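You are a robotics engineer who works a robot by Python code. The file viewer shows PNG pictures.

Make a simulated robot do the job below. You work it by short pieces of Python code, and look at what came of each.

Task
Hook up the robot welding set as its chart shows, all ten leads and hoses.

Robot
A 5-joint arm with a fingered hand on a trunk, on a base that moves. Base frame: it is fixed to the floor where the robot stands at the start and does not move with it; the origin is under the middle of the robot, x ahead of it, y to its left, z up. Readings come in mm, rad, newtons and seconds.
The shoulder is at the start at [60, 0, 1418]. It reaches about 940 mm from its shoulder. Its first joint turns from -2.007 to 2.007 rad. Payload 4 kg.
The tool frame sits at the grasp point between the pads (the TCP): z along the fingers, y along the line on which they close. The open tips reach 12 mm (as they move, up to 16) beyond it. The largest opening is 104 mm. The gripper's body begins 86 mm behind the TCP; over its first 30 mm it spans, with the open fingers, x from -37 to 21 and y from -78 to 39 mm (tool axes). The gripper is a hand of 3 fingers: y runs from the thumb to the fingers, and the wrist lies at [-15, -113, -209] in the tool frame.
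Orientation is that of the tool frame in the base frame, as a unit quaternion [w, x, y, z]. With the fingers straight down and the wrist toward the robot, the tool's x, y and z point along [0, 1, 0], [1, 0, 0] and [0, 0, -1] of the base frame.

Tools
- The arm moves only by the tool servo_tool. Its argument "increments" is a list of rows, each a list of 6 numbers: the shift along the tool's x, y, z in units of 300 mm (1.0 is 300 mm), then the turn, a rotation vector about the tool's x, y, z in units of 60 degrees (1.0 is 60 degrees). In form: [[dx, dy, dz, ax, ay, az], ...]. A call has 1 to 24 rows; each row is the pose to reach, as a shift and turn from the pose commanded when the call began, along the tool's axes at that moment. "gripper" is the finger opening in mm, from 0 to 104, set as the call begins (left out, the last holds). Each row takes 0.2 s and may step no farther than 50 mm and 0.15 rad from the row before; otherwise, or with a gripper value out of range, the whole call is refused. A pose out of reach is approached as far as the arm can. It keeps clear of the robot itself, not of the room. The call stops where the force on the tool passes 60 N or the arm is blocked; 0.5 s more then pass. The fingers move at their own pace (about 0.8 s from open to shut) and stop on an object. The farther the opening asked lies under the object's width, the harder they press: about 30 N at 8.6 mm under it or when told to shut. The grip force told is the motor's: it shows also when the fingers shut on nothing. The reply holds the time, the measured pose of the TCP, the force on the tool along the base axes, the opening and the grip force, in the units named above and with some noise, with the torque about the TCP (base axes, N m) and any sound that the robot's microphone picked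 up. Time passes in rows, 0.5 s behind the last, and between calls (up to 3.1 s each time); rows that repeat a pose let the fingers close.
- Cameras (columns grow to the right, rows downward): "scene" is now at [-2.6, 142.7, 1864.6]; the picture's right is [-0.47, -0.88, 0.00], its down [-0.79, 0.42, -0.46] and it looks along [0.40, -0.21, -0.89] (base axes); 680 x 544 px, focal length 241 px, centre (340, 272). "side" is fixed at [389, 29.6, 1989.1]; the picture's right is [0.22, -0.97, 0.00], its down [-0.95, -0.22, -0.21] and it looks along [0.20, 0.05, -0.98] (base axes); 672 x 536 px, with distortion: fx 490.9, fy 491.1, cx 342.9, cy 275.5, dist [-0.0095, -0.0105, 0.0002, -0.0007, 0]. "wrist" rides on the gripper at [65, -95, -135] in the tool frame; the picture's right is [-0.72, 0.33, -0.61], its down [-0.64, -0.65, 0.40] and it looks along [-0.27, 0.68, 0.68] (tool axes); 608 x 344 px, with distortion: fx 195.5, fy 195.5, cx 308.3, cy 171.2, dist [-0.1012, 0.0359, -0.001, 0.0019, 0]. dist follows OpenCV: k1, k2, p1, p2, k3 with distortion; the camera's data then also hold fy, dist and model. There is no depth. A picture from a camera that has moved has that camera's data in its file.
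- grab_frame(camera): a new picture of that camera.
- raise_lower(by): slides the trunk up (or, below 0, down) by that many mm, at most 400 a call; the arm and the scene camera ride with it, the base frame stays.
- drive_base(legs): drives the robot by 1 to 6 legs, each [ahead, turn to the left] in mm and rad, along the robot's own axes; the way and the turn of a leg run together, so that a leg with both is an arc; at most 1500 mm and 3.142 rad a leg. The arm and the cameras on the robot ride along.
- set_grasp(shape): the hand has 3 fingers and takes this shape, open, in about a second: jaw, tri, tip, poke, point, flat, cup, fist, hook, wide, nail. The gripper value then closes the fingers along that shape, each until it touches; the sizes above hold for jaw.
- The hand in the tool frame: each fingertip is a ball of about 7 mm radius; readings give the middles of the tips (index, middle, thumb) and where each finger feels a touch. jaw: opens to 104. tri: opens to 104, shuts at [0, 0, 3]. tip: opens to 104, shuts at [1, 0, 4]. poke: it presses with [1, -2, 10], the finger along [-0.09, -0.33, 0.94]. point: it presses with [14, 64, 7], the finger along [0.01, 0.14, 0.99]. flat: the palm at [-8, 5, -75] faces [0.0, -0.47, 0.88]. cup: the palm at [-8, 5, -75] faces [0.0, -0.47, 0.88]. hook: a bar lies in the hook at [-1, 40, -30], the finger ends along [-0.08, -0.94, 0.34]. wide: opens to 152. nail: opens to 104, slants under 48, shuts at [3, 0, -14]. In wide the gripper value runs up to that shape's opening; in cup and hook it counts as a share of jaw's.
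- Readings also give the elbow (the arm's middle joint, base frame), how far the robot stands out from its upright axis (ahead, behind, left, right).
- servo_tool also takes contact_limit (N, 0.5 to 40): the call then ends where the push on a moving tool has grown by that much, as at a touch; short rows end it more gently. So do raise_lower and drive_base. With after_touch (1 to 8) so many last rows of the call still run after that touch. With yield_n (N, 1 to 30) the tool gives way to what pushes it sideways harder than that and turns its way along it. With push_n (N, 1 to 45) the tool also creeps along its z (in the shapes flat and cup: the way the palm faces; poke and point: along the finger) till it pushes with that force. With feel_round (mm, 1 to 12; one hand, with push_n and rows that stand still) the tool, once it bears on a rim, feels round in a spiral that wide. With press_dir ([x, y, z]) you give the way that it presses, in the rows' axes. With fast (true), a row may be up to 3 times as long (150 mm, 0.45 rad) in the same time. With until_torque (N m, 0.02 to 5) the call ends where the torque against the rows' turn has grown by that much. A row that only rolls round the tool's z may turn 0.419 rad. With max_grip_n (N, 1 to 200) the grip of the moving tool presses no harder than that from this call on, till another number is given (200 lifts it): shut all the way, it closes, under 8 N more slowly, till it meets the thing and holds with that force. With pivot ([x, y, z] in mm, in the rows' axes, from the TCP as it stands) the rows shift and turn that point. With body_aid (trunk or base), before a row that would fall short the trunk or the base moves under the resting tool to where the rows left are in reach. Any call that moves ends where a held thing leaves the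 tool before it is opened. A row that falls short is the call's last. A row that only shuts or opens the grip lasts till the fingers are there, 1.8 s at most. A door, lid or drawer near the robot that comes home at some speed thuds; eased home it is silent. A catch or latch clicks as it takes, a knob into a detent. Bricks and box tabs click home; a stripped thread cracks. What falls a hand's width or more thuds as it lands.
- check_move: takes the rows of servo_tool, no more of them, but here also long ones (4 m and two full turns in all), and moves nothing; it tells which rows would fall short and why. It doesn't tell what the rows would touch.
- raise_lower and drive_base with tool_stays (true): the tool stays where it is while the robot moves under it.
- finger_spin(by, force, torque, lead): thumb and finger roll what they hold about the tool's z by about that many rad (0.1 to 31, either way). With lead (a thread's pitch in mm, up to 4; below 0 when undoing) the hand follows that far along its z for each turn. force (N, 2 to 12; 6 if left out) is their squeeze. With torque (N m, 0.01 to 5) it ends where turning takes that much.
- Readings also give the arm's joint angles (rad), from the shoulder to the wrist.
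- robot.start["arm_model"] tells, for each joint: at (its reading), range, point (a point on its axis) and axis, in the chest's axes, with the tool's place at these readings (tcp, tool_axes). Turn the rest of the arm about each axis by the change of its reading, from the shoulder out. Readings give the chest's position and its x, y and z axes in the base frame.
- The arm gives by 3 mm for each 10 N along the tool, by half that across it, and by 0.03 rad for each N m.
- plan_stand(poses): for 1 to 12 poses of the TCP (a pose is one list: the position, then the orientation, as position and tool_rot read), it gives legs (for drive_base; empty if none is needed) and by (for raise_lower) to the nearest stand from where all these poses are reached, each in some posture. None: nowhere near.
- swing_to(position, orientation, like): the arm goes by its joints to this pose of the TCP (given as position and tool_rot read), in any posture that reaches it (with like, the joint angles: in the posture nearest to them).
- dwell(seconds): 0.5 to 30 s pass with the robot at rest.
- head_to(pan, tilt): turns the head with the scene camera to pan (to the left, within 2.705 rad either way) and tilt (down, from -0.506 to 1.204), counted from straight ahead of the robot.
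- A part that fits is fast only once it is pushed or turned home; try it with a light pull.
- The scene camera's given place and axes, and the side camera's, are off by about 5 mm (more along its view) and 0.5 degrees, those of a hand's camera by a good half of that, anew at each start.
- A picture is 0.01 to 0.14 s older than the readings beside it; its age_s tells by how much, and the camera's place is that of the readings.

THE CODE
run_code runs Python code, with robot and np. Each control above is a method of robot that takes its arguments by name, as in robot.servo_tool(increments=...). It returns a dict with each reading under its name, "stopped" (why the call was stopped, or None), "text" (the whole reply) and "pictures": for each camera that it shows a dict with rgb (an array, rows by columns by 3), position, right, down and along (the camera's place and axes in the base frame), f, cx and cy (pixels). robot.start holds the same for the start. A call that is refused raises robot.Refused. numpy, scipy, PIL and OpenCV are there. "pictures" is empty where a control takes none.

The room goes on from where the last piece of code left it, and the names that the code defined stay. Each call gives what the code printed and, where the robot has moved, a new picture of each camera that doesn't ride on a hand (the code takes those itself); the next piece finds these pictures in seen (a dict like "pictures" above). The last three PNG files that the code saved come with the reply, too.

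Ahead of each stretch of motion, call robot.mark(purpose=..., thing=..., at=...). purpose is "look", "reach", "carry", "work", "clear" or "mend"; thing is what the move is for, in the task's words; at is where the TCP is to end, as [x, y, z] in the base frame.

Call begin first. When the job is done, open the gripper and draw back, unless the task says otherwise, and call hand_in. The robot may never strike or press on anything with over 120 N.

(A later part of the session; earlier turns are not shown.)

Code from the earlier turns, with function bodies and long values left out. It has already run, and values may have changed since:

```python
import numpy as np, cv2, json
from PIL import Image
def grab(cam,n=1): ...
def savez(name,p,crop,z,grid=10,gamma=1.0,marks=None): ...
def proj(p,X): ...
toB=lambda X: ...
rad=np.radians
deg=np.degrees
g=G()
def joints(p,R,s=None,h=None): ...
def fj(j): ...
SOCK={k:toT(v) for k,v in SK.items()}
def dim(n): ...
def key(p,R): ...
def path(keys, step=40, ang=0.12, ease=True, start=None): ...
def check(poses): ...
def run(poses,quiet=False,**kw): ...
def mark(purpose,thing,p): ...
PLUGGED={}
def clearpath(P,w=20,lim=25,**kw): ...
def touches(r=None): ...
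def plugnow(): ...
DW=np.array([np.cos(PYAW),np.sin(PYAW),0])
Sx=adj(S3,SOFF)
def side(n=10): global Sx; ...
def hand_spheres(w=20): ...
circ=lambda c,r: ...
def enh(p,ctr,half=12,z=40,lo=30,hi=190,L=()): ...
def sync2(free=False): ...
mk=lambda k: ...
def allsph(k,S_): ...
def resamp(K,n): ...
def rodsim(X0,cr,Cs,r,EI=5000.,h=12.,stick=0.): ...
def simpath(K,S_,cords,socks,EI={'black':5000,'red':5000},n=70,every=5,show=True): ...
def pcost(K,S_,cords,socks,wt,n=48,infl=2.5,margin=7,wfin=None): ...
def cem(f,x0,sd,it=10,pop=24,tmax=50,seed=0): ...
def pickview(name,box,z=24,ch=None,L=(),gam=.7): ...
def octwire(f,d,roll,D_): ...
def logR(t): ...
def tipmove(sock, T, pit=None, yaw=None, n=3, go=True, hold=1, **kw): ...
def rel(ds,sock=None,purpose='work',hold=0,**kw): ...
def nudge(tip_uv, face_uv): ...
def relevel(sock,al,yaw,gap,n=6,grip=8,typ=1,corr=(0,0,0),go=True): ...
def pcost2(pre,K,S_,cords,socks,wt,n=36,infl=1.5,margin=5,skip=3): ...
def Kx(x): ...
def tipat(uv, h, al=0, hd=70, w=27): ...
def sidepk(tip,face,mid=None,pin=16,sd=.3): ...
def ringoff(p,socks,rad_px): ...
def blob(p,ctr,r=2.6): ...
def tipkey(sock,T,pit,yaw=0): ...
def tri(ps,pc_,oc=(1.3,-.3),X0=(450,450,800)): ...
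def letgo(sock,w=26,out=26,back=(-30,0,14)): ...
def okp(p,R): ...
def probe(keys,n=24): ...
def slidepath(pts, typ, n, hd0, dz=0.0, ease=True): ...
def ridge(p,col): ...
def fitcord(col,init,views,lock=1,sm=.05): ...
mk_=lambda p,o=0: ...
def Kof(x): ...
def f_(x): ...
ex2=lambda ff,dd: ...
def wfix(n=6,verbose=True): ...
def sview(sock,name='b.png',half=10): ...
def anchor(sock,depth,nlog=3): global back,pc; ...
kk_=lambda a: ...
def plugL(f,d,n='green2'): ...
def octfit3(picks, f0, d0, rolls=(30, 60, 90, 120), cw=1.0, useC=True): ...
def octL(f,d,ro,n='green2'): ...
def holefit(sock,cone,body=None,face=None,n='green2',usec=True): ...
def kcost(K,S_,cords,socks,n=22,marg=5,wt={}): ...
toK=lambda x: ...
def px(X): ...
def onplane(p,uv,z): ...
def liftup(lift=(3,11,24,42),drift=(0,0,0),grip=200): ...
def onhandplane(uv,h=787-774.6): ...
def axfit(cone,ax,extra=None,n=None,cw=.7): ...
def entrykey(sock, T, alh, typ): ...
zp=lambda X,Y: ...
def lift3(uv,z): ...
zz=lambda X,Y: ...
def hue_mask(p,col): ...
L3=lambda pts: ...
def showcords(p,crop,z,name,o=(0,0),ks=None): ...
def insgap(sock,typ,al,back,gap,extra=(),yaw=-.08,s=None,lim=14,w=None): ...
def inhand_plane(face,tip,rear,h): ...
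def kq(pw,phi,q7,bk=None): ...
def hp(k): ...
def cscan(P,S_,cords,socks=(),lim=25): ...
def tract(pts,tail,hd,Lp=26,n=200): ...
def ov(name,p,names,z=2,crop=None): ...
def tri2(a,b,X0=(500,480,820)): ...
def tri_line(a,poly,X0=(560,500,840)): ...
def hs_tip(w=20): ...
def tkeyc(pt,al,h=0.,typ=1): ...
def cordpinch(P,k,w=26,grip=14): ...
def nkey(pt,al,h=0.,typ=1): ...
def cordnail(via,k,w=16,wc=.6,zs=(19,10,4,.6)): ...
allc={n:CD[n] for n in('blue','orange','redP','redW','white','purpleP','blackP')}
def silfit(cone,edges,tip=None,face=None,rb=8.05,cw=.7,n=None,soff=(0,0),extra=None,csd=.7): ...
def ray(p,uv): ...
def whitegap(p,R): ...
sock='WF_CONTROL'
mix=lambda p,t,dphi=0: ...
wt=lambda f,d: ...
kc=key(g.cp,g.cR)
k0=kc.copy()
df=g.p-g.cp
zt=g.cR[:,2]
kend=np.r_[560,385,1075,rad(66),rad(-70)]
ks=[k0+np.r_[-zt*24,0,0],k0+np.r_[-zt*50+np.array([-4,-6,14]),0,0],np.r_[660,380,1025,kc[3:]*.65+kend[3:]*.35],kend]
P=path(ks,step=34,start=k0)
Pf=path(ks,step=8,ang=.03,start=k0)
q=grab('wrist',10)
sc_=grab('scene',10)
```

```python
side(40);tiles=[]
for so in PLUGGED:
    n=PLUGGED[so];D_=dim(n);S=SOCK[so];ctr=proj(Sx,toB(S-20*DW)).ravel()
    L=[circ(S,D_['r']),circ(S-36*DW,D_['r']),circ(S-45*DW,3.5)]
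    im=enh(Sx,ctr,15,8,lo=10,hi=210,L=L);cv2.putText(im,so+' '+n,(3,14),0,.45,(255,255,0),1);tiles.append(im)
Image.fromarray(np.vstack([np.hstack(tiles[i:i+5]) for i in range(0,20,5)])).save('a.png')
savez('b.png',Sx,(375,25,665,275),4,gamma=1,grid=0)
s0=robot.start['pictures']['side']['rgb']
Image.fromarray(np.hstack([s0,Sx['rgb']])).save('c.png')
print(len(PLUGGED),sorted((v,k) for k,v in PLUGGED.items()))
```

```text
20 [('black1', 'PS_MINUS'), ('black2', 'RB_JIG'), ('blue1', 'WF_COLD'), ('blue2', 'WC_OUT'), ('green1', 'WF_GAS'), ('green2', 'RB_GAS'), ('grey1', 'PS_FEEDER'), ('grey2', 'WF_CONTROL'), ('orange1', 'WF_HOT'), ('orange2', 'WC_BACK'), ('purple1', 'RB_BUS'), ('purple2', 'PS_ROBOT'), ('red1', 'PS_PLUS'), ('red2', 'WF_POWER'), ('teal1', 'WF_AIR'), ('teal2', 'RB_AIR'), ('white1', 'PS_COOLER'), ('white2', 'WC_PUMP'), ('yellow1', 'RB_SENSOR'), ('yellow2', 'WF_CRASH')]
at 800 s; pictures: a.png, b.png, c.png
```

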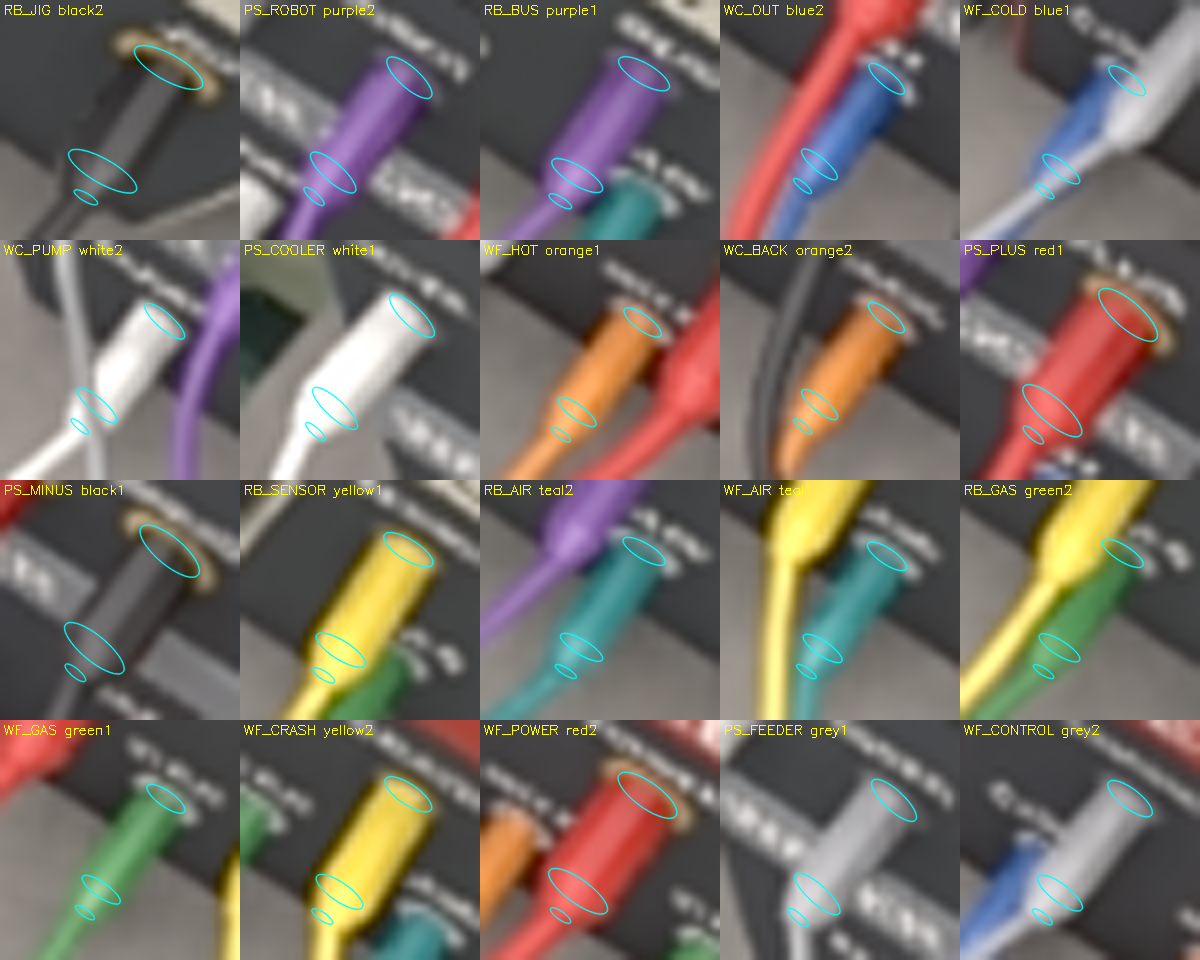

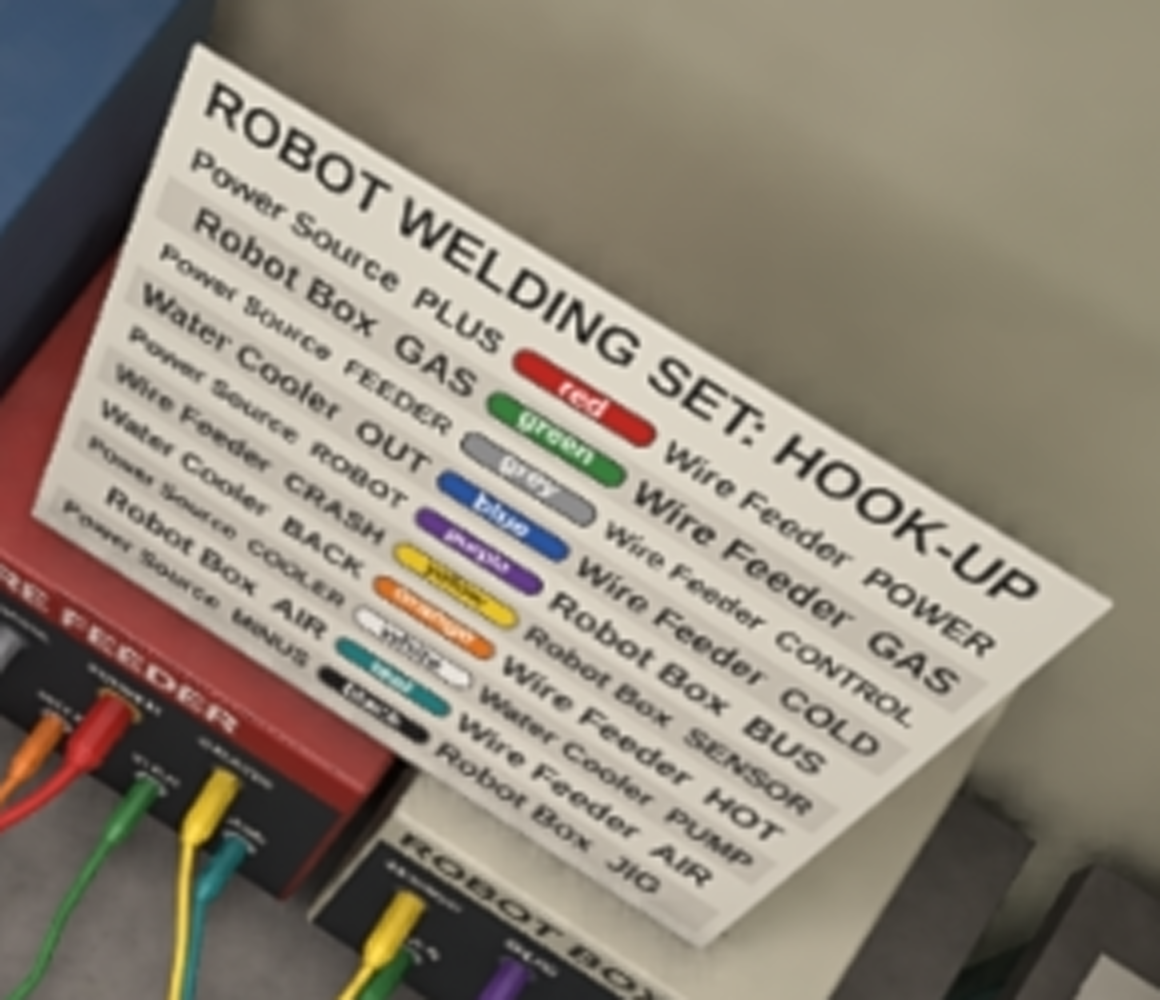

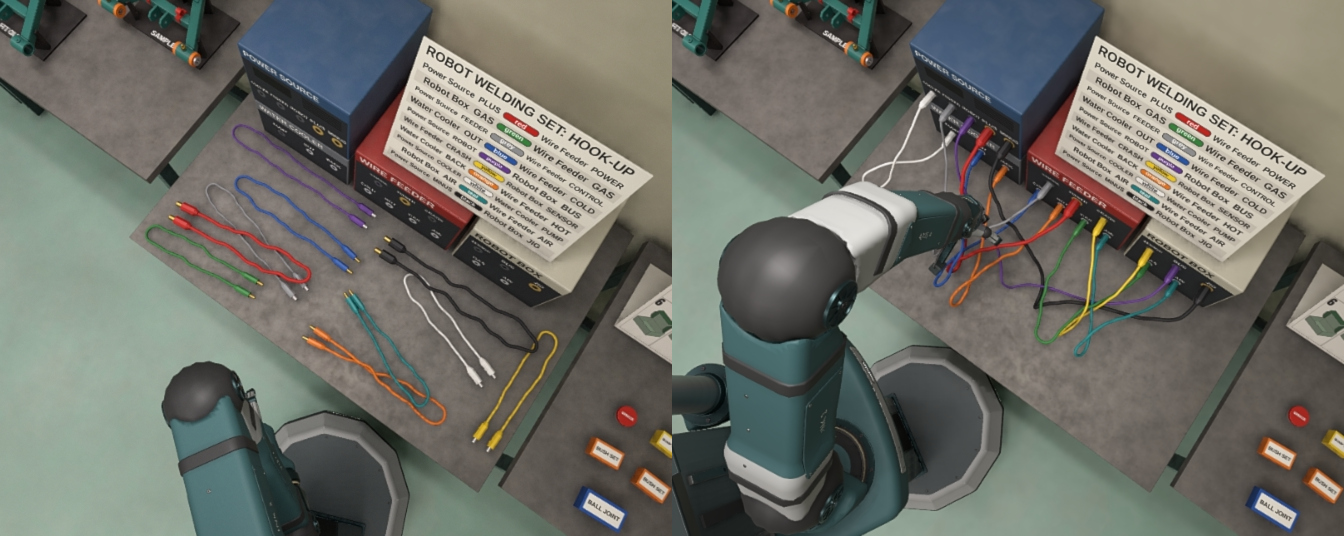

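Request:
hand_in()

```text
Handed in.
```

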